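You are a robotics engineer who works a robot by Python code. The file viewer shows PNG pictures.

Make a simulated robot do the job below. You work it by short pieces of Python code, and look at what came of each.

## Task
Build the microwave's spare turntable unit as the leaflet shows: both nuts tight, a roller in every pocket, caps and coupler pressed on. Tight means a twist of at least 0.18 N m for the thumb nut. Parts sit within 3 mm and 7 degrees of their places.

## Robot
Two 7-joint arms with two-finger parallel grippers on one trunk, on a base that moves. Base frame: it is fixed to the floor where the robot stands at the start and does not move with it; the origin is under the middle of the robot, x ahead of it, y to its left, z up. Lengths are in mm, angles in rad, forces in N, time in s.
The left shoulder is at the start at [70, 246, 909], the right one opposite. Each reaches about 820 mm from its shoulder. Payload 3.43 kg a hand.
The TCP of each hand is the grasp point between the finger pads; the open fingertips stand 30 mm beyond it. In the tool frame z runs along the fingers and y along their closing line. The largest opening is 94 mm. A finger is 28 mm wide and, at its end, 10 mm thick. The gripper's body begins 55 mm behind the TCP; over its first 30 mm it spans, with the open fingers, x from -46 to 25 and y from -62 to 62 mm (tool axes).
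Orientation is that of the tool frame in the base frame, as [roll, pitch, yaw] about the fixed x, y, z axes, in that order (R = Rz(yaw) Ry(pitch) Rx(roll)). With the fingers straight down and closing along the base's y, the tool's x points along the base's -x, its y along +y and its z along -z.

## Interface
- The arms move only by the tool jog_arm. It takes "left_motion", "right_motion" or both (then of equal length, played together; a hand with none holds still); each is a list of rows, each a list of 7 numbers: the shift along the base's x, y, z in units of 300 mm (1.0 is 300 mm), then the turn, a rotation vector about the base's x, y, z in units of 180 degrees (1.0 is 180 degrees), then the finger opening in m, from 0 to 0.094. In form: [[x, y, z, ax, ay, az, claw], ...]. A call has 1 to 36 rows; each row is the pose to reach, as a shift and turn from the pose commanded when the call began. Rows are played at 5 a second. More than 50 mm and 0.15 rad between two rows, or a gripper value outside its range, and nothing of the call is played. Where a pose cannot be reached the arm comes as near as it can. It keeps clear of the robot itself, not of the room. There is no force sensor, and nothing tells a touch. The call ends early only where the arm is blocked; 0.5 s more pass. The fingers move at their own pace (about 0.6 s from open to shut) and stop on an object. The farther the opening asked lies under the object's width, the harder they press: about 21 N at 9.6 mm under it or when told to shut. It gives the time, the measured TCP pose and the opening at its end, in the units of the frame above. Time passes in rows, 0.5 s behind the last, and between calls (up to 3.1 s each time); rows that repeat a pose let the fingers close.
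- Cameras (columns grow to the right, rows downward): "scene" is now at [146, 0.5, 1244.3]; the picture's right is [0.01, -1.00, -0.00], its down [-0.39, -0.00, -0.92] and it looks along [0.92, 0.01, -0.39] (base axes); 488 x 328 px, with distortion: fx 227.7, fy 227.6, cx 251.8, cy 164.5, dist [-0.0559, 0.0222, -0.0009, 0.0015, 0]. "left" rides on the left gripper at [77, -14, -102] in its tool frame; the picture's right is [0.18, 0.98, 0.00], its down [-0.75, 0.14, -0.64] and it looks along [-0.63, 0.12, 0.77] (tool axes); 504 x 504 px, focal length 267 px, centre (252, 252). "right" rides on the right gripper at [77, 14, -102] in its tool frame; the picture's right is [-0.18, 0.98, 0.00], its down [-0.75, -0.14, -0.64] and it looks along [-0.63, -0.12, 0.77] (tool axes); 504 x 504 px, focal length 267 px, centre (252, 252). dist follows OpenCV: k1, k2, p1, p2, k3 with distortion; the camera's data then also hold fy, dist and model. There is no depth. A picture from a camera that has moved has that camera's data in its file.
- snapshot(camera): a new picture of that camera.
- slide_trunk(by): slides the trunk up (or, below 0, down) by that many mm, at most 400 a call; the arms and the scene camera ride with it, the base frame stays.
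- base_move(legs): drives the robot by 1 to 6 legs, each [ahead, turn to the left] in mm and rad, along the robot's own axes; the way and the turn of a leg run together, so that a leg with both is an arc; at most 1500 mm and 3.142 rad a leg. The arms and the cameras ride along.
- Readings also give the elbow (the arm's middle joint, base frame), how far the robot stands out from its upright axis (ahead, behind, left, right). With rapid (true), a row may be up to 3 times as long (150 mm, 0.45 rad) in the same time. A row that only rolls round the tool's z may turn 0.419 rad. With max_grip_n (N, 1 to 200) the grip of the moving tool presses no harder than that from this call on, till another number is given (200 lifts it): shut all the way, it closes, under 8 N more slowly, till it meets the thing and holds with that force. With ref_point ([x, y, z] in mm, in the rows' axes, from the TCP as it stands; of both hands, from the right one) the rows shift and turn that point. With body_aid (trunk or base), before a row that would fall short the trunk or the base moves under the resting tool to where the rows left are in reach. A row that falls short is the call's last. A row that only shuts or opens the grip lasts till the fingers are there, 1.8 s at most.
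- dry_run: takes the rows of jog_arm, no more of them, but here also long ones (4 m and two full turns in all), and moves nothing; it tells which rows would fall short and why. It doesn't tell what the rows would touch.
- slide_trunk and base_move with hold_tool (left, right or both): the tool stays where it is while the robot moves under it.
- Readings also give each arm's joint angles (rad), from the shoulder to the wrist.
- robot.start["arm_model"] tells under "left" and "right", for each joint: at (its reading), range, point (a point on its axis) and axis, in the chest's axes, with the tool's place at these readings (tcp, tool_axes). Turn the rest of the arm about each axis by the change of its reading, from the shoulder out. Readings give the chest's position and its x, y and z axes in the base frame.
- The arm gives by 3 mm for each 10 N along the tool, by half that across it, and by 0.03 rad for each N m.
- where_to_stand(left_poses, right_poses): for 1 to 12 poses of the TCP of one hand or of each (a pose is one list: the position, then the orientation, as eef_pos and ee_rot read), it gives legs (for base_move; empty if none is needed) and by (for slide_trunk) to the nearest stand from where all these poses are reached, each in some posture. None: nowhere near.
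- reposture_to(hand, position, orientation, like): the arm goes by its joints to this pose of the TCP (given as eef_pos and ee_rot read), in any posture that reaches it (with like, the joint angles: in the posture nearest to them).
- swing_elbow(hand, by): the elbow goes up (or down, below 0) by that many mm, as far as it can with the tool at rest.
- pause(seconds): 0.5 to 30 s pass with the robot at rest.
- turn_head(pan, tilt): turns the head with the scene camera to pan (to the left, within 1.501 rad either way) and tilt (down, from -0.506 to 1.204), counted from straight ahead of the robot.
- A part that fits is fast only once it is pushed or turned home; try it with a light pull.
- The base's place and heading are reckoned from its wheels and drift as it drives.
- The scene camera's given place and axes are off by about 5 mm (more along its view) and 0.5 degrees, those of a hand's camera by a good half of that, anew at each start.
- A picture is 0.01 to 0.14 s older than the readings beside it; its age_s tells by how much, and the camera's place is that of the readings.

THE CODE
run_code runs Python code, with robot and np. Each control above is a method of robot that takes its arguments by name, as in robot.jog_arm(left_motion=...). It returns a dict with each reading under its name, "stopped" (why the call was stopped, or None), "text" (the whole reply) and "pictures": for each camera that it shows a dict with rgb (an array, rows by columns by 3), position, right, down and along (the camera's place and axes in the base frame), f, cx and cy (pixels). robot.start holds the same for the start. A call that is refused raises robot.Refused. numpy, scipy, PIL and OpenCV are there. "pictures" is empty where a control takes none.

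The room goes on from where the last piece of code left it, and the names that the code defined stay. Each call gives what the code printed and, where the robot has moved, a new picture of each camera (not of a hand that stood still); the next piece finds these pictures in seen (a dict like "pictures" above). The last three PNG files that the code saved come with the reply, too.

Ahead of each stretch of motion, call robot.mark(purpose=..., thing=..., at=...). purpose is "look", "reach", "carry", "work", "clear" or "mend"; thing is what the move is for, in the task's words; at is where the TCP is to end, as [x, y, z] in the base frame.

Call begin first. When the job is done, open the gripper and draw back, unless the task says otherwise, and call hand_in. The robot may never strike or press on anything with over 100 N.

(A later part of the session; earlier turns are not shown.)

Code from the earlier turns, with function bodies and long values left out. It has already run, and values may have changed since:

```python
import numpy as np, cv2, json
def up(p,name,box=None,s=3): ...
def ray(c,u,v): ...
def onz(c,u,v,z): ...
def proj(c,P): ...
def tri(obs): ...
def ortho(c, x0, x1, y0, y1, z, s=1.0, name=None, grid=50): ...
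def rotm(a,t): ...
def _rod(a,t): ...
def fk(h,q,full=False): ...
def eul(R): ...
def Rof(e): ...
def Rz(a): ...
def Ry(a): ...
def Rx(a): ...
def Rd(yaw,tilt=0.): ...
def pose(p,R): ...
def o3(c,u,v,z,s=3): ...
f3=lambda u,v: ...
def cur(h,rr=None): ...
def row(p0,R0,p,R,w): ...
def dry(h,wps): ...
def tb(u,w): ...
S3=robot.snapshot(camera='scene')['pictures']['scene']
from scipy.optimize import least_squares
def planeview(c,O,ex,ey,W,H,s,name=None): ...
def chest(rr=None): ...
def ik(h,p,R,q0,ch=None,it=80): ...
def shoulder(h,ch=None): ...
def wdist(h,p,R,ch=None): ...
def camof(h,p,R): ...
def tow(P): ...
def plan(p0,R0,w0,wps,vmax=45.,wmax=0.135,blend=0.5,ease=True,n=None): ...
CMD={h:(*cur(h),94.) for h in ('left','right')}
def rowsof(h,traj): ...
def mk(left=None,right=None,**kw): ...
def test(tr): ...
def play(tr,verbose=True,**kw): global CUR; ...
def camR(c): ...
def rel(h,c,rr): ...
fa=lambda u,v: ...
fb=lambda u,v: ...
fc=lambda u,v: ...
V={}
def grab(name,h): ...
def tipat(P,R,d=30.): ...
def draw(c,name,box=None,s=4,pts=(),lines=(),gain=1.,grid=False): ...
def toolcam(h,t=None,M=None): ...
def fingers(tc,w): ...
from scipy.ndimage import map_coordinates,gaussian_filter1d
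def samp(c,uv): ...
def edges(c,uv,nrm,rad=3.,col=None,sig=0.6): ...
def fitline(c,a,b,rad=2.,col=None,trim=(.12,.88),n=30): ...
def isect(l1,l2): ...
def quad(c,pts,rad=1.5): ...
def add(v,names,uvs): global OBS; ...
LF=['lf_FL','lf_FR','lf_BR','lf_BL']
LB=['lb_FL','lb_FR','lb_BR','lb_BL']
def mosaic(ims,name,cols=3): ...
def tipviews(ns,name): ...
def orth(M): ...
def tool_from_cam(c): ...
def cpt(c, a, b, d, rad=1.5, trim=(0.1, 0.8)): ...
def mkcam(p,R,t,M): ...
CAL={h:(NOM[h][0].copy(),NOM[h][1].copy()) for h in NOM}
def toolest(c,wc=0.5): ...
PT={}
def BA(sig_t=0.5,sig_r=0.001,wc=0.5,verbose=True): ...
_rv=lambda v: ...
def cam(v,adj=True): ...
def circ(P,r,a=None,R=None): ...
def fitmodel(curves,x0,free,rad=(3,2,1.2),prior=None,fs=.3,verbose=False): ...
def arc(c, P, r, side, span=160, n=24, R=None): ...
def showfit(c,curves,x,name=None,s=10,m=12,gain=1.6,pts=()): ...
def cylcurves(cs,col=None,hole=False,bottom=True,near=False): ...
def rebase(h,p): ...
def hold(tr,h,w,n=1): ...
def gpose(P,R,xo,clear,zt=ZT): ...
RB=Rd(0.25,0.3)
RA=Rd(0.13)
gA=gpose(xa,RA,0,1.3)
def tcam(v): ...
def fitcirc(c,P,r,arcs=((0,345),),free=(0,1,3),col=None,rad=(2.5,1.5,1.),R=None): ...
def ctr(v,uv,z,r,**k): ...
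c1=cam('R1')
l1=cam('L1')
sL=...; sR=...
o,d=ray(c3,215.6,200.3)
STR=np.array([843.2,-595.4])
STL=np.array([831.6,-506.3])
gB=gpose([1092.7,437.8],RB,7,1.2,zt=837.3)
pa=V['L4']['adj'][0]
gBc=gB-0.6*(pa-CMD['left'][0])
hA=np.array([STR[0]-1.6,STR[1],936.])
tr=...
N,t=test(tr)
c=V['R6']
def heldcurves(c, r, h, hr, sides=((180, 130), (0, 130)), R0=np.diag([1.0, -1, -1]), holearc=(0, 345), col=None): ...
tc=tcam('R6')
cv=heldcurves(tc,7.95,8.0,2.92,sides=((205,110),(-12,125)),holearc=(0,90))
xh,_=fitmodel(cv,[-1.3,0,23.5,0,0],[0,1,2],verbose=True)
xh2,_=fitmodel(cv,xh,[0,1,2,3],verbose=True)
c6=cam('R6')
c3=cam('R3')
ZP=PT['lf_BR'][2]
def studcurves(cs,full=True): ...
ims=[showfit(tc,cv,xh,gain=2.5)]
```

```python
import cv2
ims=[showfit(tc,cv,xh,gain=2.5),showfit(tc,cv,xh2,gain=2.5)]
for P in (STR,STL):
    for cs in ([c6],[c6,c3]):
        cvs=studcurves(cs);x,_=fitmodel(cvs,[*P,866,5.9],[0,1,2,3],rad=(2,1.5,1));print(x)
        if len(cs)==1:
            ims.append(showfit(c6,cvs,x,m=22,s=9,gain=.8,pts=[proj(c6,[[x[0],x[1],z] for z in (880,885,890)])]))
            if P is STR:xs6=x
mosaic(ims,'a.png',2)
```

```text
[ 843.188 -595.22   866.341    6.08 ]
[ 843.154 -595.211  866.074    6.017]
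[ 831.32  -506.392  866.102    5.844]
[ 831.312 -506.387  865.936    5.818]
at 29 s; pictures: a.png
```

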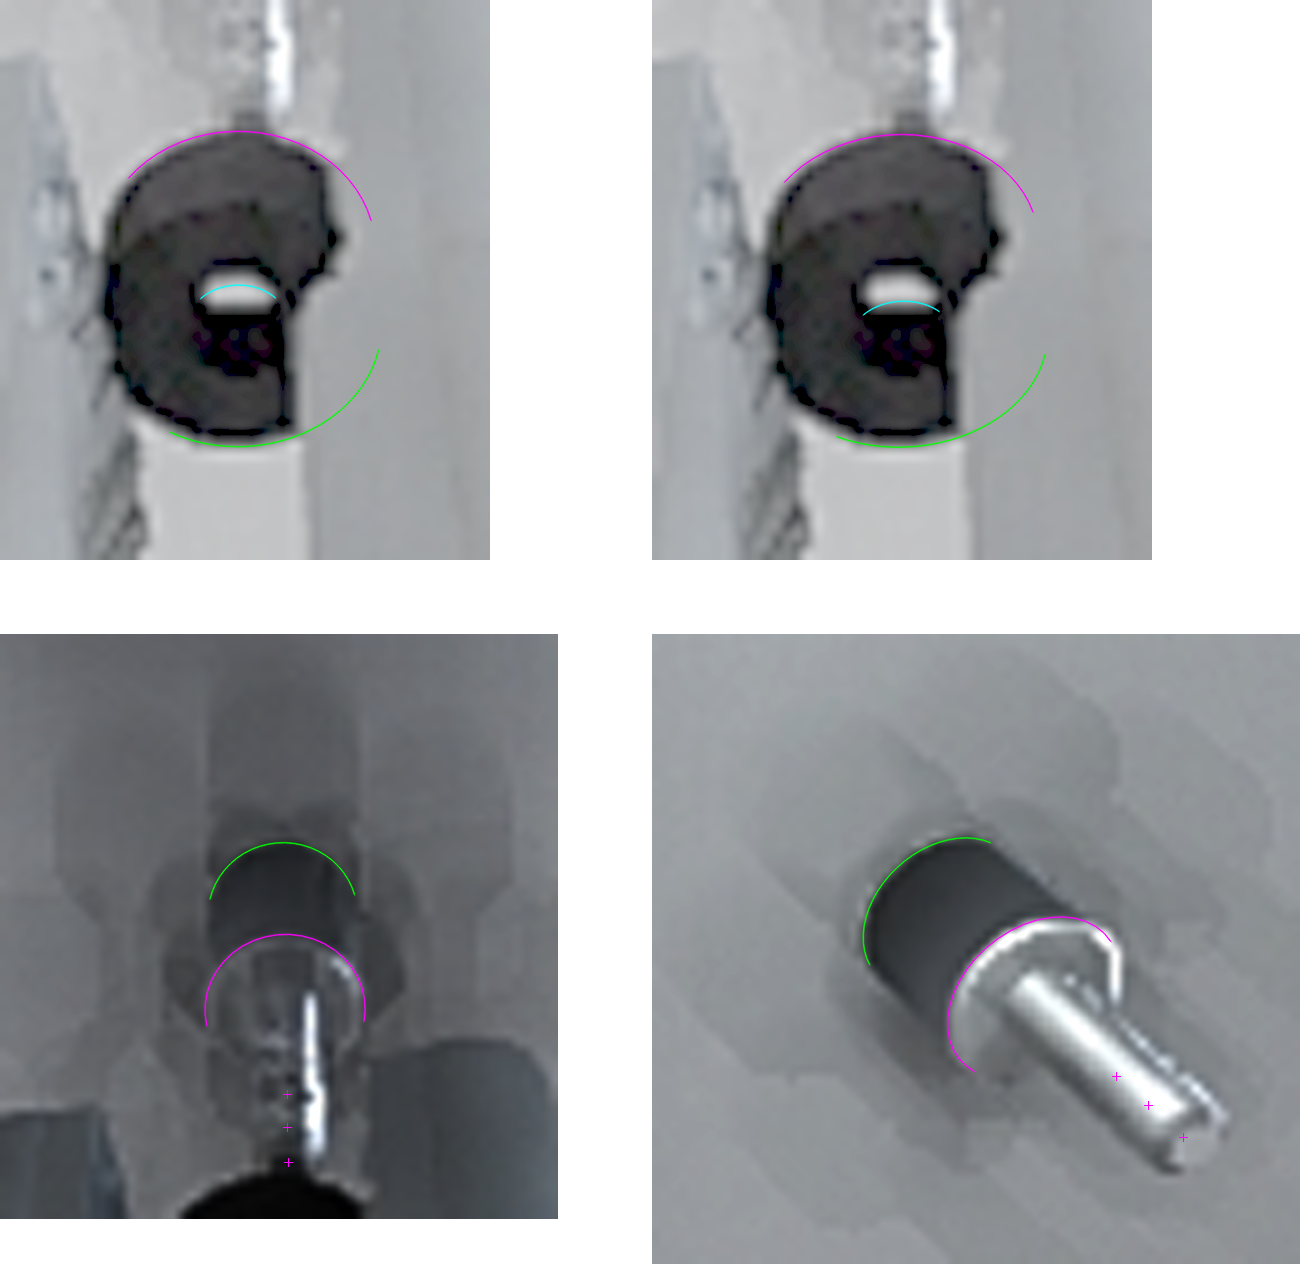

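```python
UPT=np.diag([1.,-1,-1])
def heldsp(c,R0=UPT,sg=1):
    def f(x):
        R=Rx(x[4])@Ry(x[3])@R0;P=x[:3];r,h,hr=x[5:8]
        return [(c,arc(c,P,r,180+sg*25,120,R=R),None,1),(c,arc(c,P-h*R[:,2],r,-sg*12,125,R=R),None,1),(c,arc(c,P,r,-sg*25,60,10,R=R),None,.7),(c,arc(c,P,hr,0,70,8,R=R),None,.5)]
    return f
cv=heldsp(tc);ims=[]
for fr in ([0,1],[0,1,2],[0,1,3],[0,1,2,3]):
    x,_=fitmodel(cv,[-1.2,0,23.5,0,0,7.95,8,2.92],fr,rad=(1.2,1,1),verbose=True);print(fr,x)
    ims.append(showfit(tc,cv,x,gain=2.5,s=12,m=6))
ims.append(draw(tc,None,(235,195,270,236),12,gain=2.5));ims.append(draw(tcam('R5'),None,(235,195,270,236),12,gain=3))
mosaic(ims,'a.png',3)
```

```text
rms 0.19 med 0.074
[0, 1] [-1.428  0.148 23.5    0.     0.     7.95   8.     2.92 ]
rms 0.151 med 0.058
[0, 1, 2] [-2.24  -0.125 24.823  0.     0.     7.95   8.     2.92 ]
rms 0.17 med 0.071
[0, 1, 3] [-1.306  0.113 23.5   -0.032  0.     7.95   8.     2.92 ]
rms 0.13 med 0.055
[0, 1, 2, 3] [-2.241 -0.187 25.149 -0.047  0.     7.95   8.     2.92 ]
at 29 s; pictures: a.png
```

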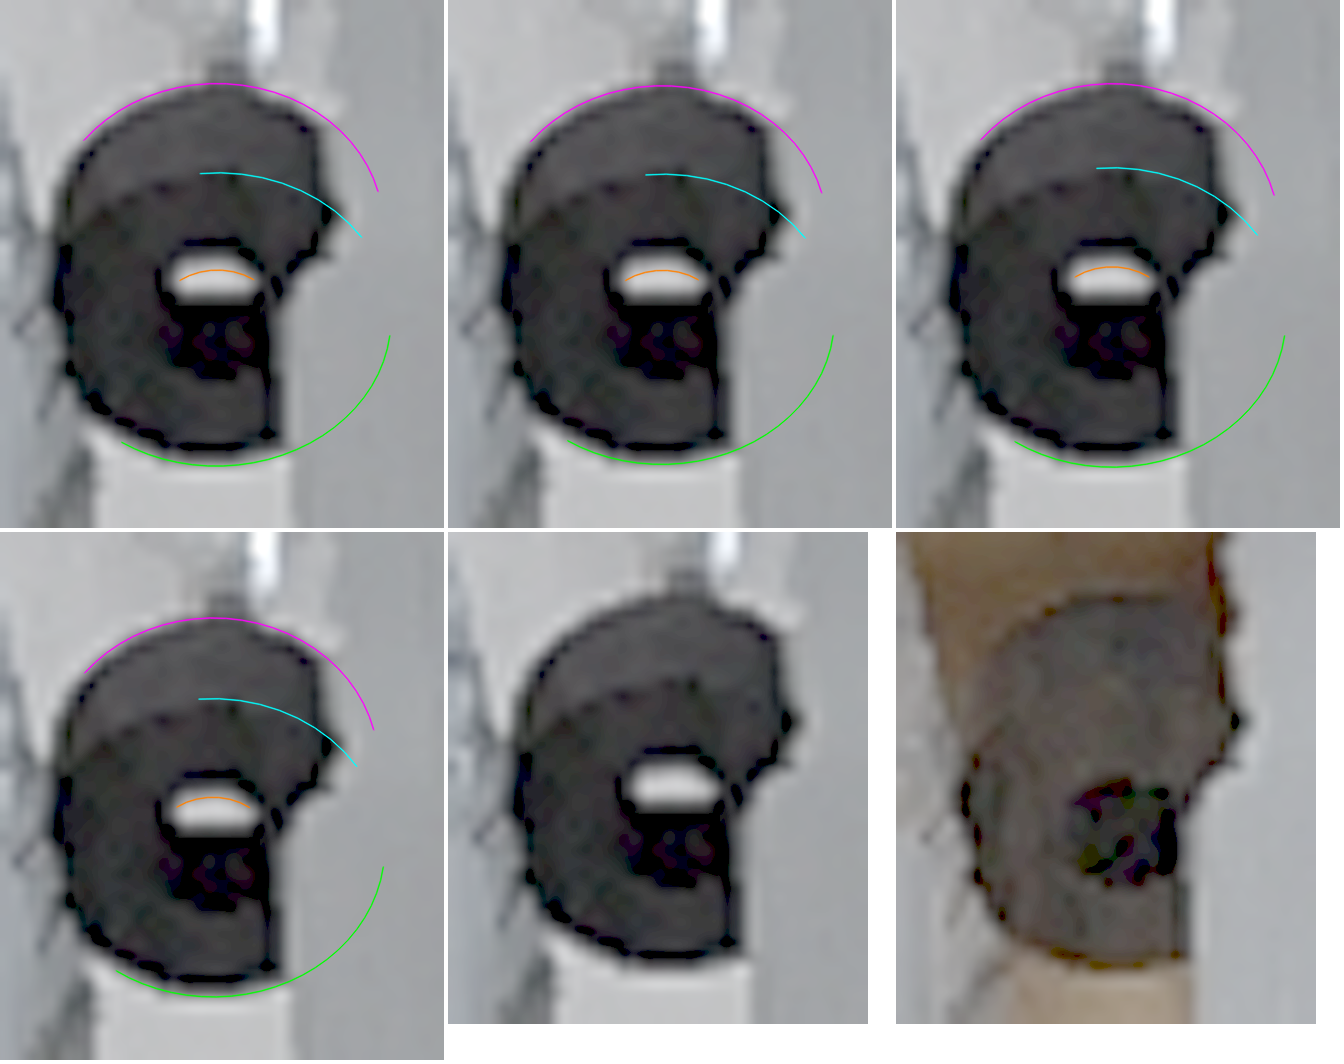

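```python
def nudge(h,d,w=None,dR=None,v=10.,**k):
    p,R,w0=CMD[h];return mk(**{h:[(p+np.array(d,float),R if dR is None else dR@R,w0 if w is None else w,v)]},**k)
HA=np.array([-1.6,0,31.8])
p,R=V['R6']['adj'];d=np.array([*xs6[:2],893.8])-(p+R@HA);print(d)
play(nudge('right',d));grab('R7','right')
def refit_view(v,pts):
    """correct the view's tool pose from known points {name:uv}"""
    p0,R0=toolest(V[v]);h=V[v]['hand']
    def res(x):
        c=mkcam(p0+x[:3],_rv(x[3:])@R0,*CAL[h])
        return np.r_[x[:3]/.5,x[3:]/.001,np.concatenate([(proj(c,PT[n])-uv)/.25 for n,uv in pts.items()])]
    x=least_squares(res,np.zeros(6),loss='soft_l1',f_scale=2).x;V[v]['adj']=(p0+x[:3],_rv(x[3:])@R0);return x
c7=cam('R7');p,R=toolest(V['R7'])
for P in (STR,STL):
    cvs=studcurves([c7]);x,_=fitmodel(cvs,[*P,866.2,6.0],[0,1,3],rad=(2,1.5,1));print(x,'in tool',R.T@(np.array([x[0],x[1],891.5])-p))
    if P is STR:xs7=x
draw(c7,'a.png',(220,150,290,240),11,gain=1.5,lines=[proj(c7,circ([*xs7[:2],866.2],6)),proj(c7,circ([*xs7[:2],891.5],2.5)),proj(c7,circ(p+R@HA,2.9))]);
```

```text
[ -0.472   0.925 -11.255]
right pos [ 840.5 -593.7  924.9] err [-0.6  0.8  0.2] rot err [ 0.002  0.001 -0.   ] w 14.3 q [1.602, 0.391, 1.518, 1.244, -0.932, -1.869, 0.672] elbow [506.4, -634.9, 1124.7] chest z 1116.8 t 30.2
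[ 843.405 -594.67   866.2      6.307] in tool [-2.497 -0.708 33.015]
[ 831.097 -506.261  866.2      5.89 ] in tool [-1.75  88.55  33.149]
at 30 s; pictures: scene, right, a.png
```

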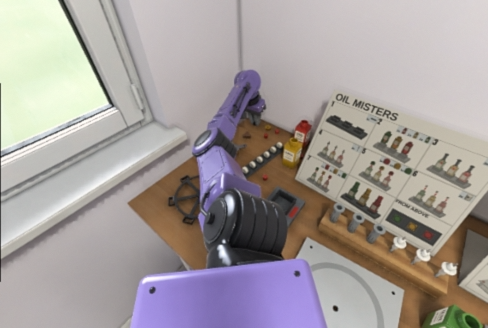

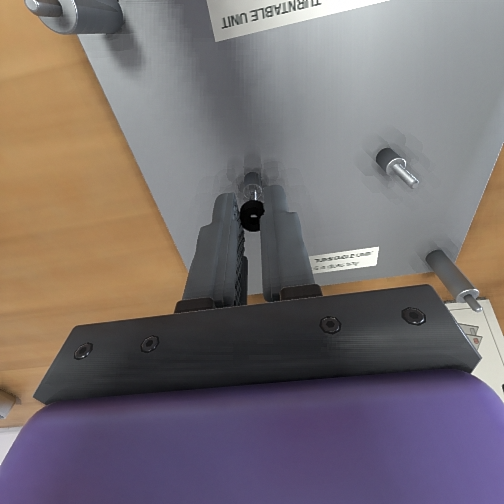

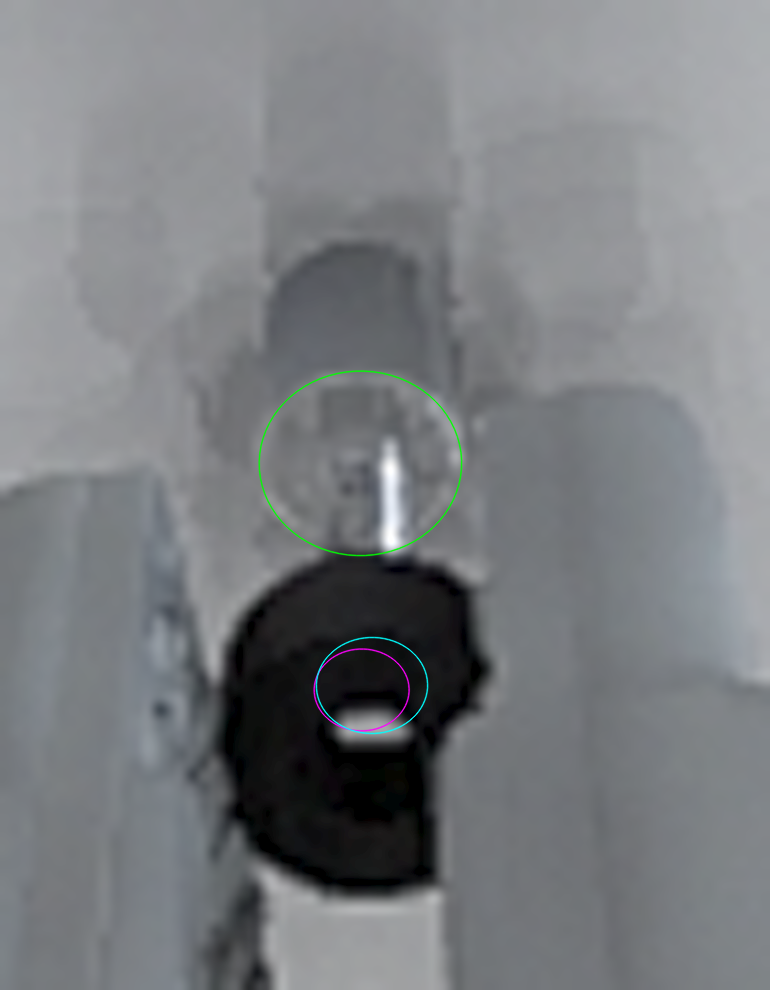

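```python
def selfmask(v,extra=()):
    c=V[v];tc=tcam(v);m=np.zeros((504,504),np.uint8);w=c['w']
    poly=[(78,284),(437,328),(482,404),(504,430),(504,504),(0,504),(0,400),(22,360)] if c['hand']=='left' else [(72,323),(432,281),(484,358),(504,400),(504,504),(0,504),(0,440),(32,397)]
    cv2.fillPoly(m,[np.array(poly,np.int32)],1)
    for s in (-1,1):
        for (y0,y1,z0,z1,xh) in ((-.5,12,10,31,15),(-1,20,-45,12,16),(-1,26,-62,-38,19)):
            P=np.array([[x,s*(w/2+y),z] for x in (-xh,xh) for y in (y0,y1) for z in (z0,z1)],float)
            cv2.fillConvexPoly(m,cv2.convexHull(proj(tc,P).round().astype(np.int32)),1)
    for P in extra: cv2.fillConvexPoly(m,cv2.convexHull(proj(tc,P).round().astype(np.int32)),1)
    return cv2.dilate(m,np.ones((5,5),np.uint8))
def seg(a,b,n=20,t=(.08,.92)): return np.array(a)+np.linspace(*t,n)[:,None]*(np.array(b)-np.array(a))
def visible(c,m,P):
    uv=proj(c,P);z=(P-c['position'])@c['along'];i=uv.round().astype(int)
    ok=(z>30)&(i[:,0]>3)&(i[:,1]>3)&(i[:,0]<500)&(i[:,1]<500)
    ok[ok]&=m[i[ok,1],i[ok,0]]==0
    return ok
def track(v,curves,extra=(),st_=1.0,sr=.002,rad=(3,1.5,1.),show=None,setadj=True,start=None):
    """refine the tool pose of view v against world curves [(Nx3, col or None, weight)]"""
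    p0,R0=toolest(V[v]);h=V[v]['hand'];m=selfmask(v,extra);rgb=V[v]['rgb']
    def cm(x): d=mkcam(p0+x[:3],_rv(x[3:]*1e-3)@R0,*CAL[h]);d['rgb']=rgb;return d
    x0=np.zeros(6) if start is None else np.array(start,float)
    c0=cm(x0);cs=[]
    for P,col,wt in curves:
        ok=visible(c0,m,P);idx=np.where(ok)[0]
        for run in np.split(idx,np.where(np.diff(idx)>1)[0]+1):
            if len(run)>=3: cs.append((P[run],col,wt))
    def cv(x): c=cm(x);return [(c,P,col,wt) for P,col,wt in cs]
    x,e=fitmodel(cv,x0,range(6),rad=rad,prior=lambda x:np.r_[x[:3]/st_,x[3:]*1e-3/sr]*2,verbose=show is not None)
    p,R=p0+x[:3],_rv(x[3:]*1e-3)@R0
    if setadj:V[v]['adj']=(p,R)
    if show: draw(V[v],show,(0,0,504,330),3,lines=[proj(cm(x),P) for P,_,_ in cs])
    return p,R,x,sum(len(P) for P,_,_ in cs)
def basecurves(c,studs=True):
    o=[]
    for L in (LF,LB):
        for i in range(4):
            a,b=PT[L[i]],PT[L[(i+1)%4]];o.append((seg(a,b,int(np.linalg.norm(a-b)/4)+3),None,1.))
    if studs:
        for P in (STR,STL): o.append((arc(c,np.array([*P,ZP]),5.95,0,150,14),None,1.))
    return o
STR=np.array([843.15,-595.25]);STL=np.array([831.3,-506.38])
SPX=[np.vstack([circ([-1.6,0,23],9),circ([-1.6,0,32],9)])]
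for v in ('R3','R6','R7'):
    p,R,x,n=track(v,basecurves(cam(v)),SPX,show='a.png');print(v,p,x,n,'adj-cmd',p-V[v]['cmd'][0],'adj-eef',p-V[v]['p'],'adj-cam',p-tool_from_cam(V[v])[0],'stud in tool',R.T@(np.array([*STR,891.5])-p))
    cp,cR=V[v]['ch'];print('  fk',cp+cR@fk('right',V[v]['q'])[0]-p)
```

```text
rms 0.121 med 0.073
R3 [ 805.089 -560.07  1001.007] [ 0.012 -0.122 -0.197 -0.141 -0.101 -0.353] 167 adj-cmd [ 0.089 -0.07   1.007] adj-eef [-0.411 -1.07  -0.093] adj-cam [ 0.436  0.826 -0.301] stud in tool [-32.992 -39.948 109.516]
  fk [-0.467  0.288  0.966]
rms 0.151 med 0.097
R6 [ 842.126 -596.447  936.786] [ 0.162 -0.228  0.19  -0.281 -0.501  0.073] 79 adj-cmd [ 0.526 -1.047  0.786] adj-eef [ 0.026 -1.147 -0.014] adj-cam [0.299 0.692 0.393] stud in tool [-1.22   0.893 45.289]
  fk [-0.588  0.22   0.823]
rms 0.196 med 0.093
R7 [ 840.671 -594.775  925.257] [-0.254 -0.446  0.735 -0.011 -0.799 -0.856] 80 adj-cmd [-0.456 -0.3    0.512] adj-eef [ 0.171 -1.075  0.357] adj-cam [-0.679  0.184  1.114] stud in tool [-2.454 -0.837 33.752]
  fk [-0.323  0.181  0.143]
at 30 s; pictures: a.png
```

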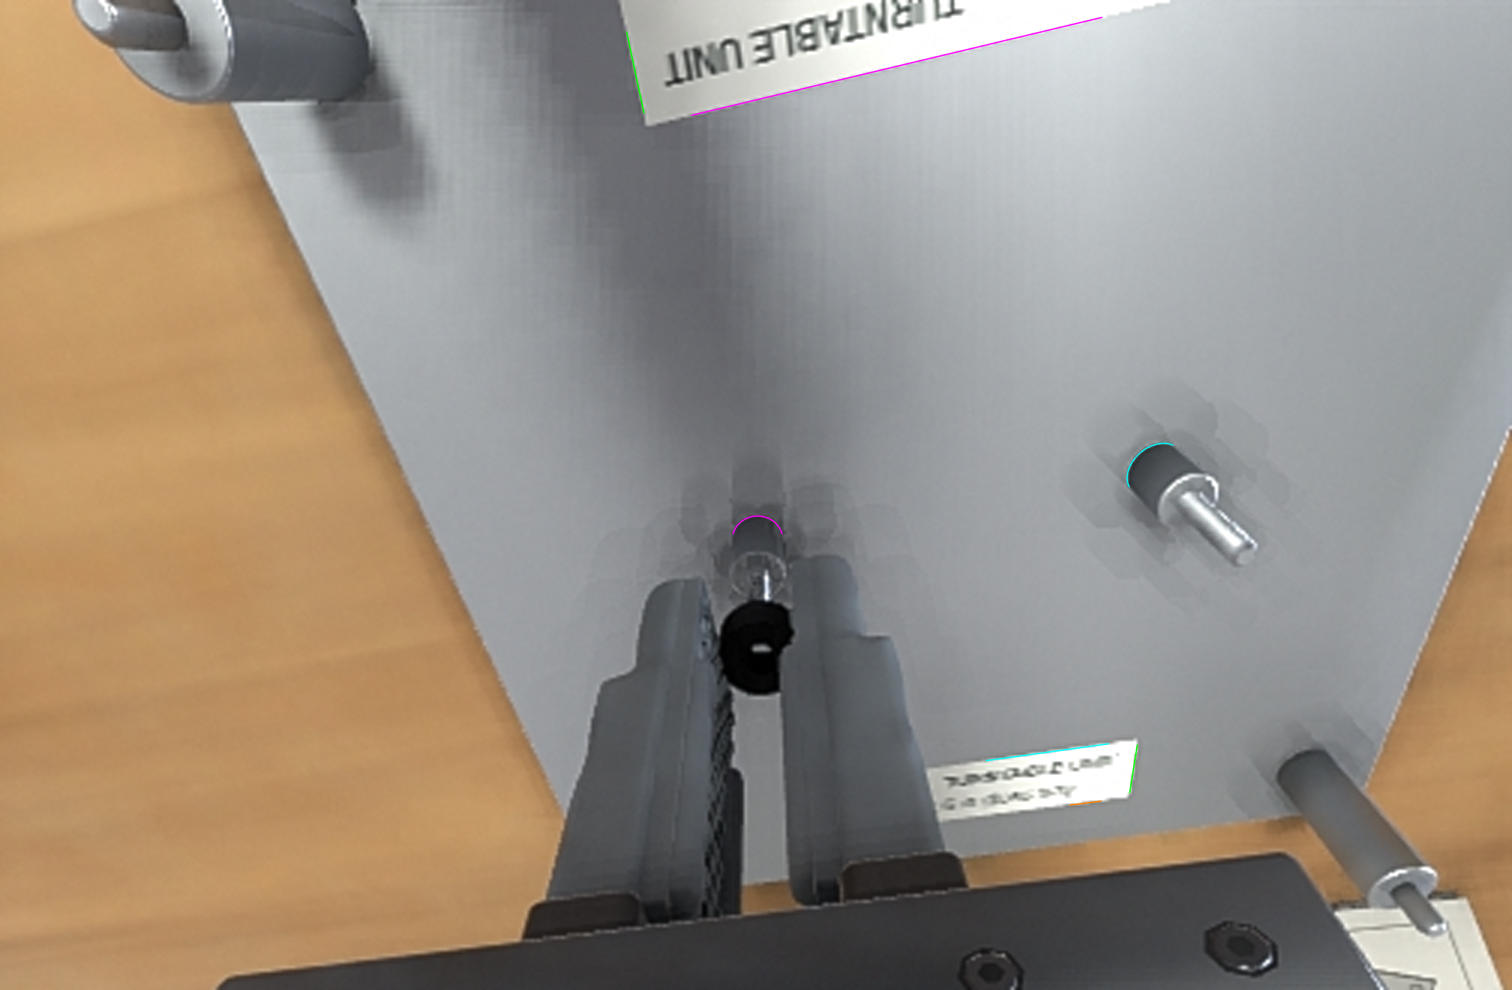

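```python
def place(h,d,dz,v=4.,w=None):
    p,R,w0=CMD[h];d=np.array([d[0],d[1],0.])
    return mk(**{h:[(p+d+[0,0,-0.8],R,w0,2.),(p+d+[0,0,dz],R,w0 if w is None else w,v)]},blend=0,ease=False)
p,R=V['R7']['adj'];d=np.array([*STR,0])-(p+R@HA);print(d)
play(place('right',d,-8));grab('R8','right')
p,R,x,n=track('R8',basecurves(cam('R8')),SPX);print(p,p-CMD['right'][0],'stud in tool',R.T@(np.array([*STR,891.5])-p))
draw(V['R8'],'a.png',(220,160,290,240),11,gain=1.5);
```

```text
[   0.951   -0.717 -893.455]
right pos [ 843.1 -594.9  919.4] err [1.  0.3 2.7] rot err [ 0.004  0.002 -0.   ] w 14.3 q [1.592, 0.384, 1.511, 1.234, -0.946, -1.852, 0.66] elbow [509.5, -635.6, 1121.9] chest z 1116.8 t 31.2
[ 842.014 -595.778  917.149] [-0.065 -0.585  0.404] stud in tool [-1.247  0.278 25.648]
at 31 s; pictures: scene, right, a.png
```

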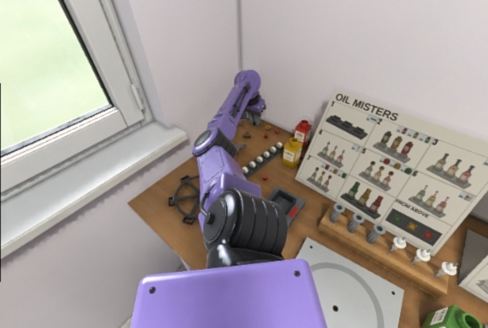

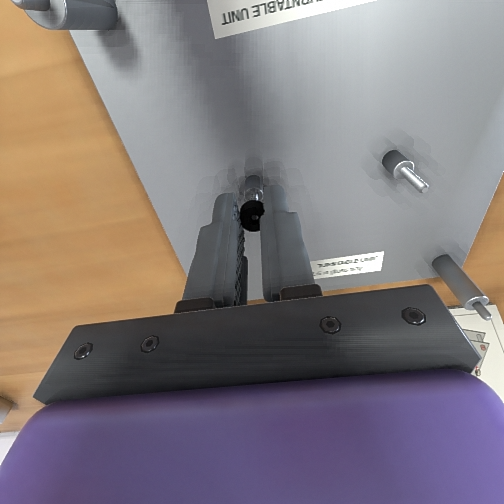

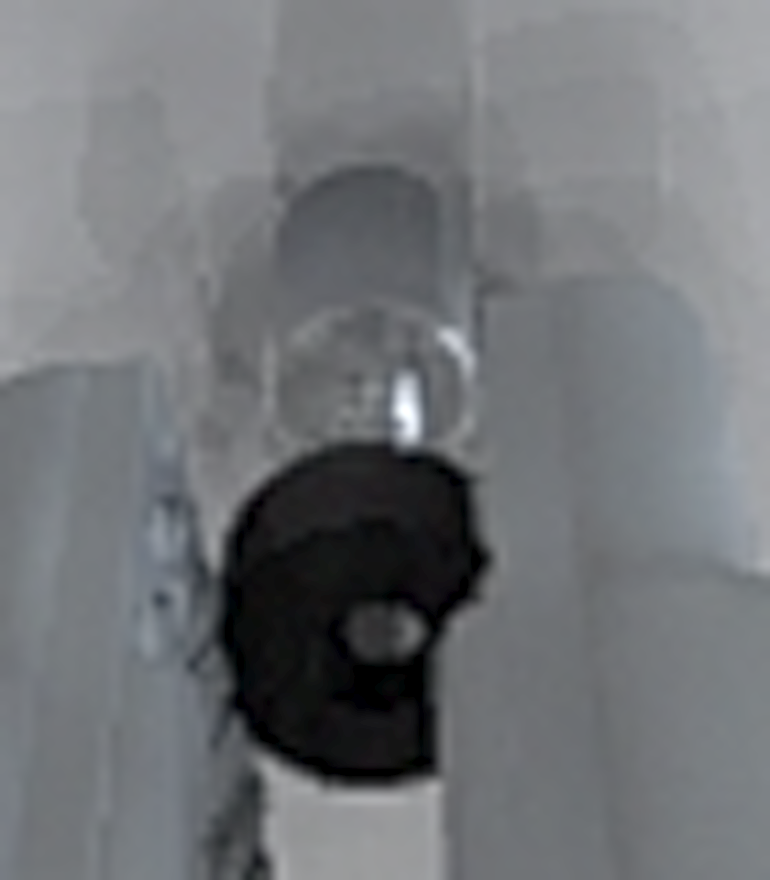

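```python
l1=cam('L1')
for nm,a,b in (('pump1',(322.5,124),(532,572)),('pump3',(383,80),(433,648)),('tube',(419,57),(373,684)),('green',(273.5,81),(630,611))):
    print(nm,tri([(l1,*a),(S3,*f3(*b))]))
p,R,w=CMD['right'];pe=np.array([p[0]+.2,p[1]+.1,897.6])
robot.mark(purpose="carry",thing="near spacer",at=list(map(float,pe)))
tr=mk(right=[(pe,R,0,7)]);hold(tr,'right',0);hold(tr,'right',30);play(tr)
grab('R9','right')
robot.mark(purpose="clear",thing="near spacer",at=[720,-640,1010])
tr=mk(right=[(pe+[0,0,45],R,32,25),([790,-615,985],R,40),([720,-640,1010],Rd(0.3),50)],left=[(CMD['left'][0]+[-8,-2,45],RB,0,25),([1020,390,1010],Rd(0.3,0.2),0),([930,250,1060],Rd(0.3,0.05),0)])
N,t=test(tr);print(N,t)
if 'every row' in t:
    robot.mark(purpose="carry",thing="far spacer",at=[831,-506,940])
    play(tr);grab('R10','right');grab('L6','left')
draw(V['R9'],'a.png',(200,160,310,260),9,gain=1.5);
```

```text
pump1 (array([ 943.223, -304.82 ,  944.153]), [0.14, 0.14])
pump3 (array([ 926.758, -206.838,  935.93 ]), [0.5, 0.5])
tube (array([ 920.271, -157.812,  938.907]), [0.01, 0.01])
green (array([ 854.554, -352.124,  946.556]), [0.91, 0.91])
right pos [ 843.5 -596.6  896.5] err [ 1.2 -1.5 -1.1] rot err [ 0.001  0.002 -0.   ] w 30.4 q [1.564, 0.379, 1.492, 1.223, -0.983, -1.803, 0.634] elbow [511.0, -629.1, 1110.6] chest z 1116.8 t 32.8
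11 every row is in reach
left pos [ 929.5  249.8 1060.1] err [-0.5 -0.2  0.1] rot err [-0.001 -0.001 -0.   ] w 14.7 q [1.573, 2.388, 1.965, 1.922, -0.52, -2.435, 1.435] elbow [609.5, 282.4, 1125.3] chest z 1113.1 t 35.5
right pos [ 719.7 -640.6 1009.8] err [-0.3 -0.6 -0.2] rot err [-0.001 -0.005  0.002] w 49.4 q [1.799, 0.826, 1.522, 1.682, -0.714, -2.054, 0.602] elbow [388.4, -681.3, 1160.7] chest z 1113.1 t 35.5
at 36 s; pictures: scene, right, left, a.png
```

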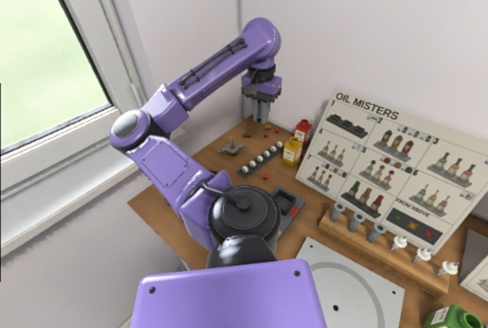

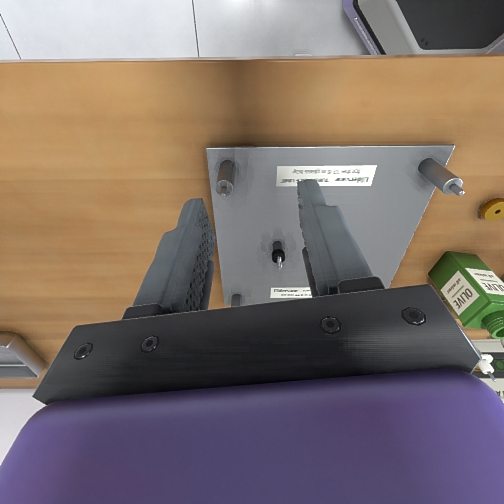

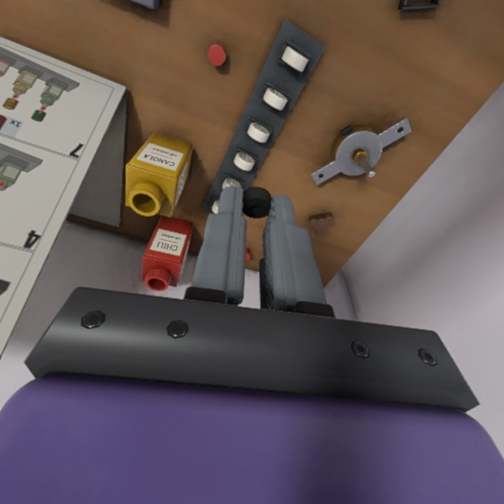

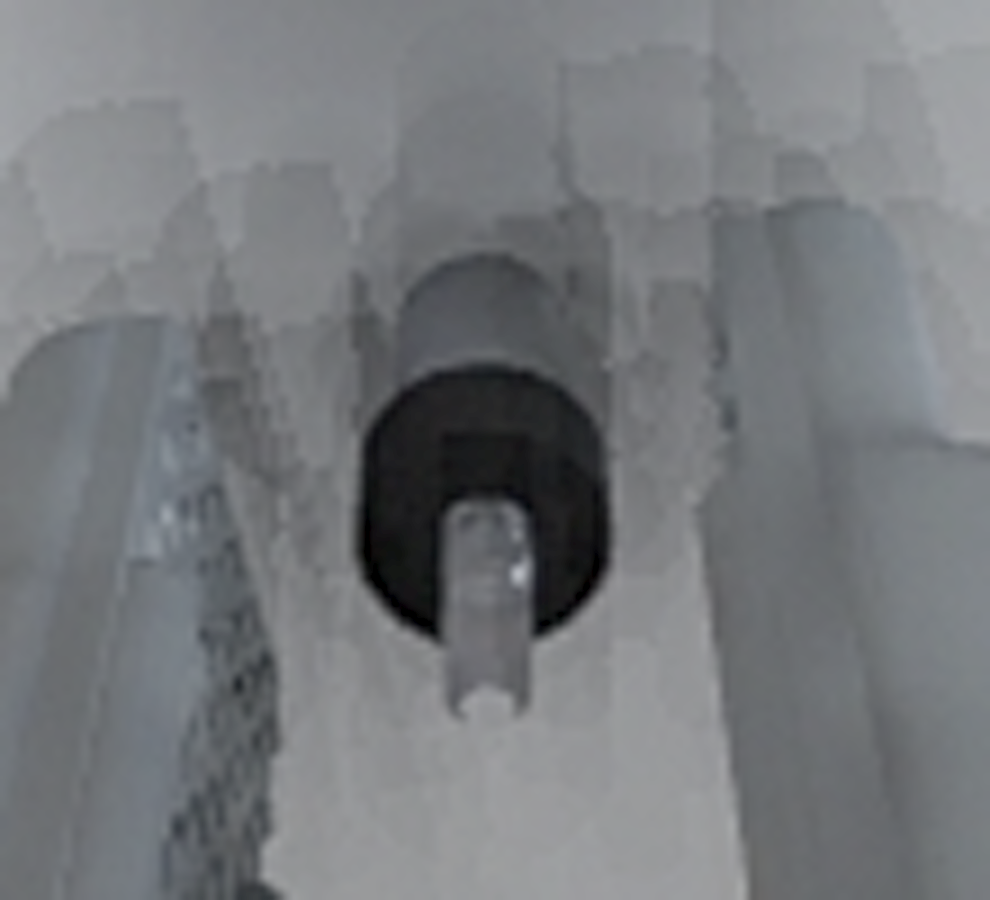

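```python
def toolest(c,wc=0.15):
    p,R=tool_from_cam(c);return wc*p+(1-wc)*c['p'],orth(.5*R+.5*c['R'])
def uptool(tilt): return Rd(0,tilt).T   # upright part's axes in the tool frame
tl=tcam('L6');cv=heldsp(tl,uptool(0.3),-1)
p,R=toolest(V['L5']);P0=R.T@(onz(cam('L5'),255.3,208,845.3)-p);print(P0)
def heldsp2(c,R0):
    def f(x):
        R=Rx(x[4])@Ry(x[3])@R0;P=x[:3];r,h,hr=x[5:8]
        return [(c,arc(c,P,r,180-12,115,R=R),None,1),(c,arc(c,P-h*R[:,2],r,6,115,R=R),None,1),(c,arc(c,P,hr,0,340,20,R=R),None,.5)]
    return f
ims=[]
for v in ('L5','L6'):
    tl=tcam(v);cv=heldsp2(tl,uptool(.3))
    for fr in ([0,1],[0,1,2]):
        x,_=fitmodel(cv,[*P0,0,0,7.95,8,2.9],fr,rad=(1.5,1,1),verbose=True);print(v,fr,x)
    ims.append(showfit(tl,cv,x,gain=2.5,s=12,m=6))
mosaic(ims,'a.png',2)
HB=np.array([P0[0],0,P0[2]])-8*uptool(.3)[:,2];print(HB)
RL=Rd(-0.6,0.3);hB=np.array([*STL,891.5+12])-RL@HB
tr=mk(left=[([960,30,1065],Rd(0.0,0.0),0),([900,-250,1055],Rd(-0.45,0.1),0),(hB+[0,25,70],RL,0),(hB,RL,0,25)])
N,t=test(tr);print(N,t,hB)
if 'every row' in t:
    play(tr);grab('L7','left')
    draw(V['L7'],'b.png',(0,0,504,330),3)
```

```text
[ 4.847  0.419 27.471]
rms 0.325 med 0.146
L5 [0, 1] [ 5.123  0.414 27.471  0.     0.     7.95   8.     2.9  ]
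rms 0.185 med 0.051
L5 [0, 1, 2] [ 6.818  0.114 24.047  0.     0.     7.95   8.     2.9  ]
rms 0.26 med 0.173
L6 [0, 1] [ 4.83   0.567 27.471  0.     0.     7.95   8.     2.9  ]
rms 0.188 med 0.075
L6 [0, 1, 2] [ 6.161  0.236 25.174  0.     0.     7.95   8.     2.9  ]
[ 7.211  0.    35.114]
22 every row is in reach [ 828.421 -504.411  939.177]
left pos [ 828.7 -503.1  937.7] err [ 0.3  1.3 -1.5] rot err [-0.003 -0.     0.006] w 14.7 q [1.253, 0.166, 1.937, 1.55, -1.412, -2.218, 2.04] elbow [868.8, -160.8, 1034.9] chest z 1114.1 t 40.5
at 40 s; pictures: scene, left, a.png, b.png
```

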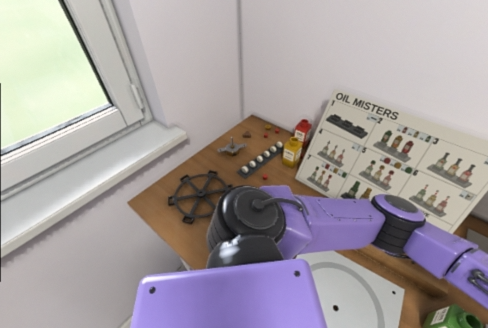

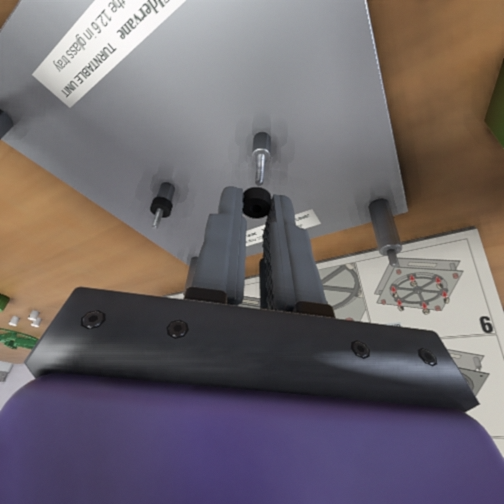

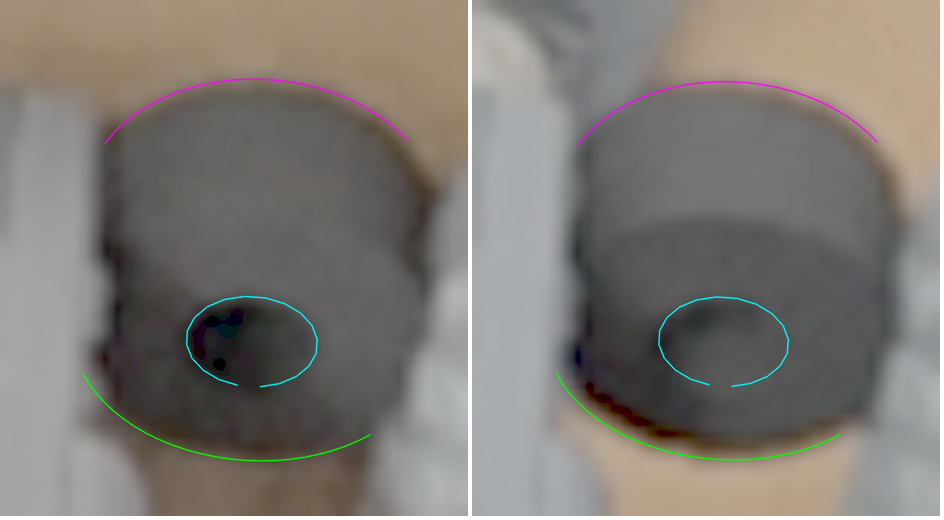

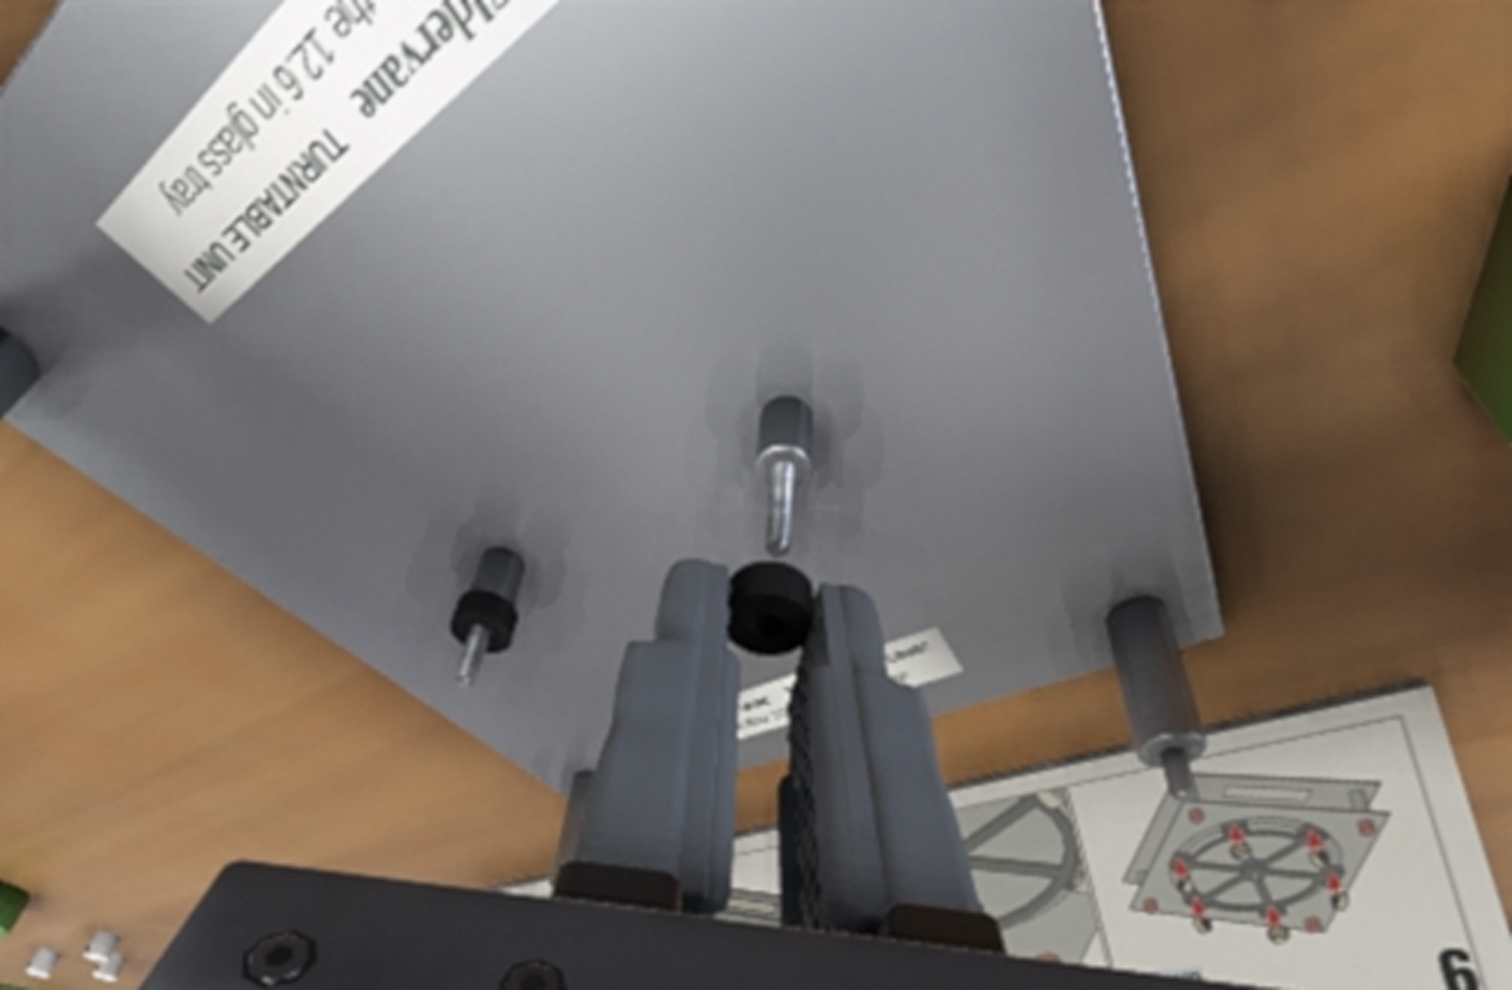

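```python
r=robot.swing_elbow(hand='left',by=90);CUR=dict(r);print(r['left_elbow'],r['left_eef_pos'],r['left_ee_rot'],r['left_joint angles'],r['stopped'])
grab('L8','left');grab('R11','right')
SPB=[np.vstack([circ([5.5,0,25],10,R=uptool(.3)),circ([8,0,34],10,R=uptool(.3))])]
for v in ('L7','L8'):
    p,R,x,n=track(v,basecurves(cam(v)),SPB,st_=2,sr=.004,rad=(5,3,1.5,1),show='a.png');print(v,p,x,n,'adj-cmd',p-V[v]['cmd'][0],'stud in tool',R.T@(np.array([*STL,891.5])-p))
tl=tcam('L8');cv=heldsp2(tl,uptool(.3));ims=[]
for fr in ([0,1],[0,1,2],[0,1,2,3]):
    x,_=fitmodel(cv,[*P0,0,0,7.95,8,2.9],fr,rad=(1.5,1,1),verbose=True);print(fr,x)
    ims.append(showfit(tl,cv,x,gain=2.5,s=12,m=6))
pr,Rr,x,n=track('R11',basecurves(cam('R11'),False));print(x)
c=cam('R11');m=proj(c,p+R@HB);print(m)
ims.append(draw(c,None,(m[0]-25,m[1]-25,m[0]+25,m[1]+25),10,gain=1.5,lines=[proj(c,circ(p+R@HB,8))]))
mosaic(ims,'b.png',2)
```

```text
[882.8, -153.1, 1124.9] [829.1, -503.2, 937.7] [-3.139, 0.3, 2.548] [1.604, 0.229, 1.546, 1.55, -1.267, -1.805, 1.95] None
rms 0.125 med 0.05
L7 [ 827.631 -505.377  938.052] [-0.925 -1.882  0.365  0.019 -1.993  1.256] 89 adj-cmd [-0.791 -0.966 -1.125] stud in tool [10.425  1.33  45.51 ]
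rms 0.113 med 0.046
L8 [ 828.09  -505.581  937.981] [-0.875 -2.     0.293  0.259 -2.164  1.786] 89 adj-cmd [-0.331 -1.171 -1.196] stud in tool [10.808  1.227 45.311]
rms 0.157 med 0.143
[0, 1] [ 4.802  0.519 27.471  0.     0.     7.95   8.     2.9  ]
rms 0.106 med 0.057
[0, 1, 2] [ 5.471  0.417 26.234  0.     0.     7.95   8.     2.9  ]
rms 0.105 med 0.052
[0, 1, 2, 3] [ 5.409  0.429 26.38  -0.005  0.     7.95   8.     2.9  ]
[ 0.517  0.816  0.173  0.329  0.613 -0.446]
[362.433 274.137]
at 42 s; pictures: scene, a.png, b.png
```

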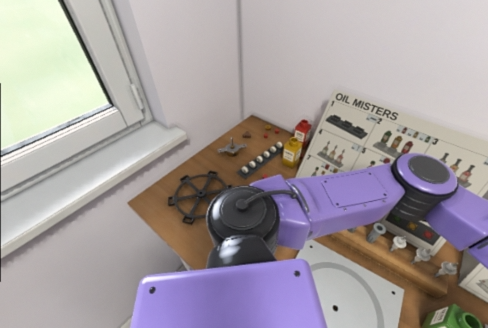

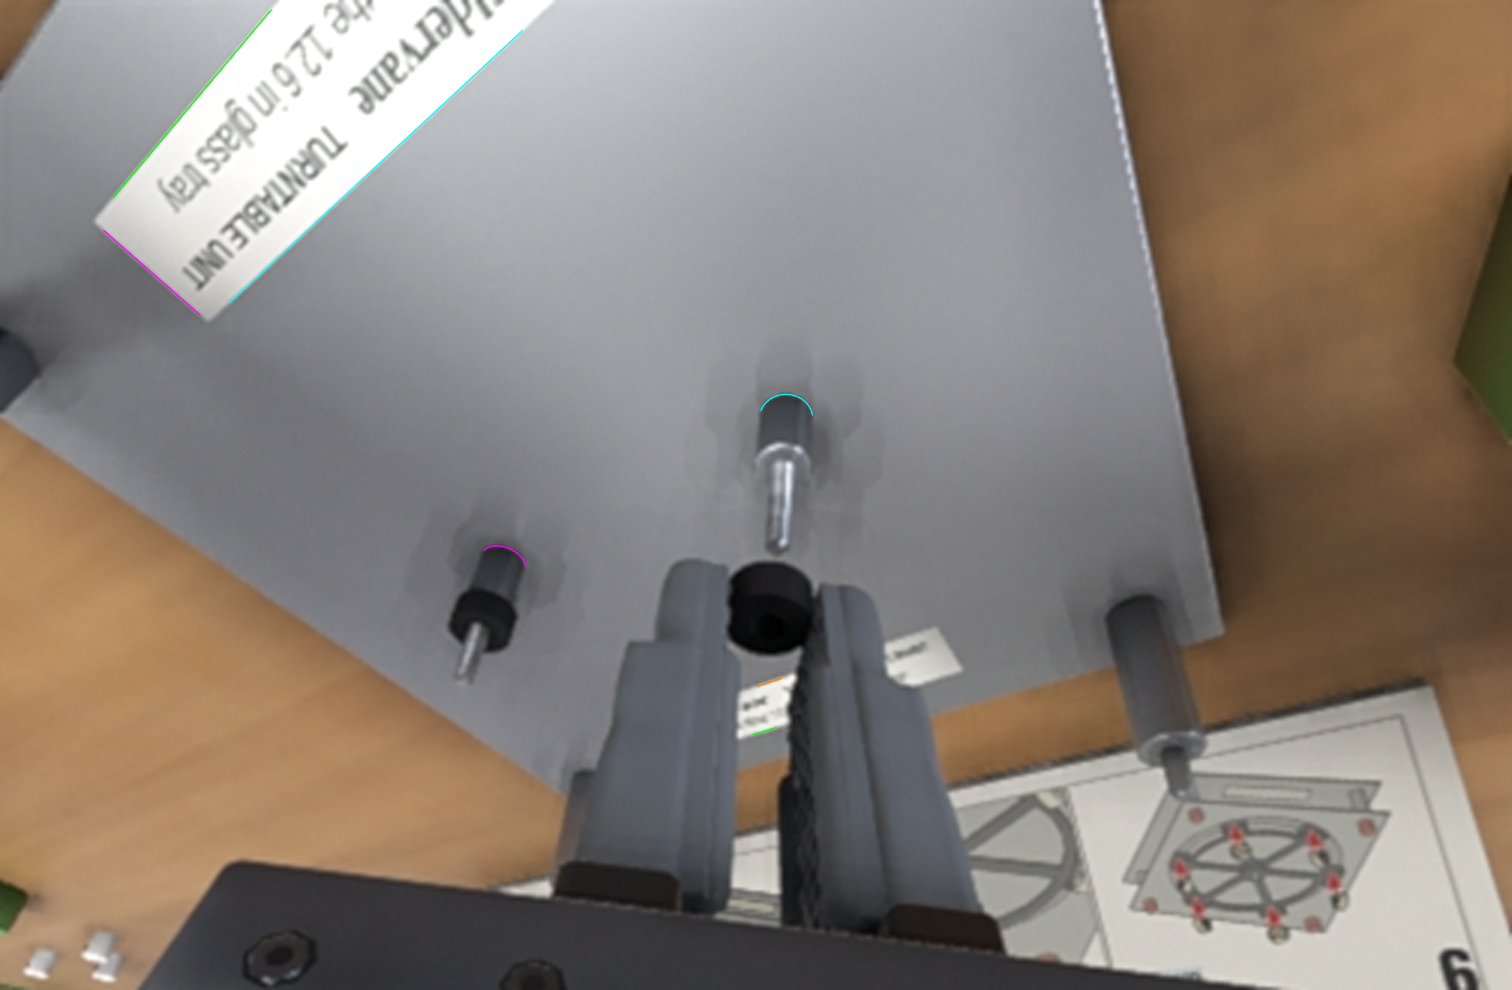

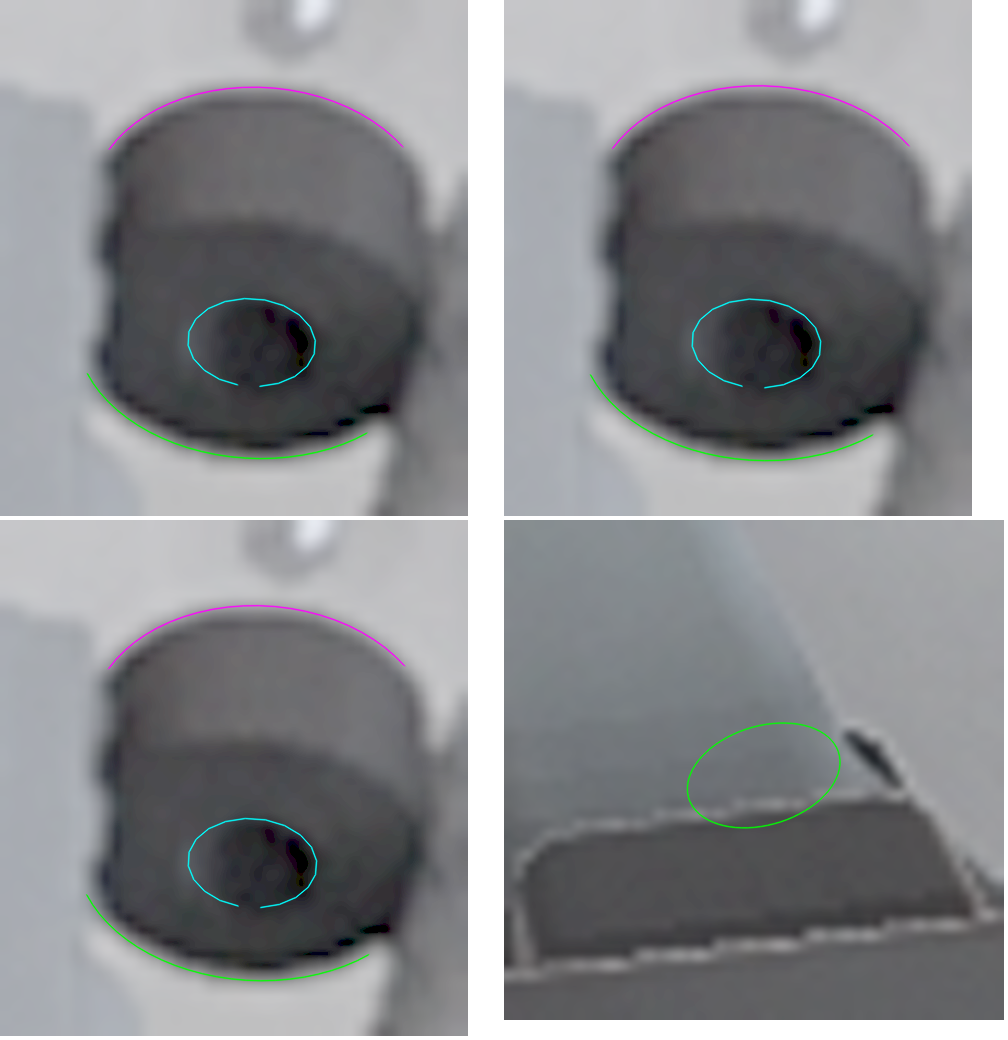

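```python
GAM=1.0
_cache={}
def samp(c,uv):
    k=(id(c['rgb']),GAM)
    if k not in _cache: _cache[k]=(c['rgb'],(128*(c['rgb']/128.)**GAM).astype(np.float32))
    im=_cache[k][1];uv=np.asarray(uv)
    return np.stack([map_coordinates(im[...,k],[uv[...,1],uv[...,0]],order=1,mode='nearest') for k in range(3)],-1)
for GAM in (1.0,1.6,2.2):
    cvs=cylcurves([cam('L3'),cam('L4')],hole=False)
    x,_=fitmodel(cvs,[1092.8,437.8,845.3,7.9,8,2.9],[0,1,3,4]);print(GAM,'table L',x)
    x4,_=fitmodel(cylcurves([cam('R4')]),[688.3,-588.6,848.3,7.9,8,2.9],[0,1,3,4]);print(GAM,'table R',x4)
    for v in ('L5','L6','L8'):
        cv=heldsp2(tcam(v),uptool(.3));cv0=lambda x:cv(x)[:2]
        y,_=fitmodel(cv0,[5.8,.3,25.8,0,0,x[3],x[4],2.9],[0,1,2],rad=(1.5,1,1));print('  ',v,y[:3])
GAM=1.0
```

```text
1.0 table L [1092.49   437.705  845.3      7.927    8.134    2.9  ]
1.0 table R [ 688.417 -588.709  848.3      7.979    7.181    2.9  ]
   L5 [ 6.546  0.197 24.465]
   L6 [ 5.893  0.294 25.583]
   L8 [ 5.208  0.447 26.623]
1.6 table L [1092.465  437.709  845.3      8.031    8.121    2.9  ]
1.6 table R [ 688.404 -588.707  848.3      8.019    7.147    2.9  ]
   L5 [ 6.59   0.169 24.358]
   L6 [ 6.11   0.208 25.09 ]
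   L8 [ 5.612  0.359 25.813]
2.2 table L [1092.453  437.719  845.3      8.128    8.115    2.9  ]
2.2 table R [ 688.381 -588.702  848.3      8.071    7.037    2.9  ]
   L5 [ 6.687  0.076 24.143]
   L6 [ 6.185  0.16  24.913]
   L8 [ 5.659  0.35  25.697]
at 42 s; pictures: none, as the robot has not moved
```

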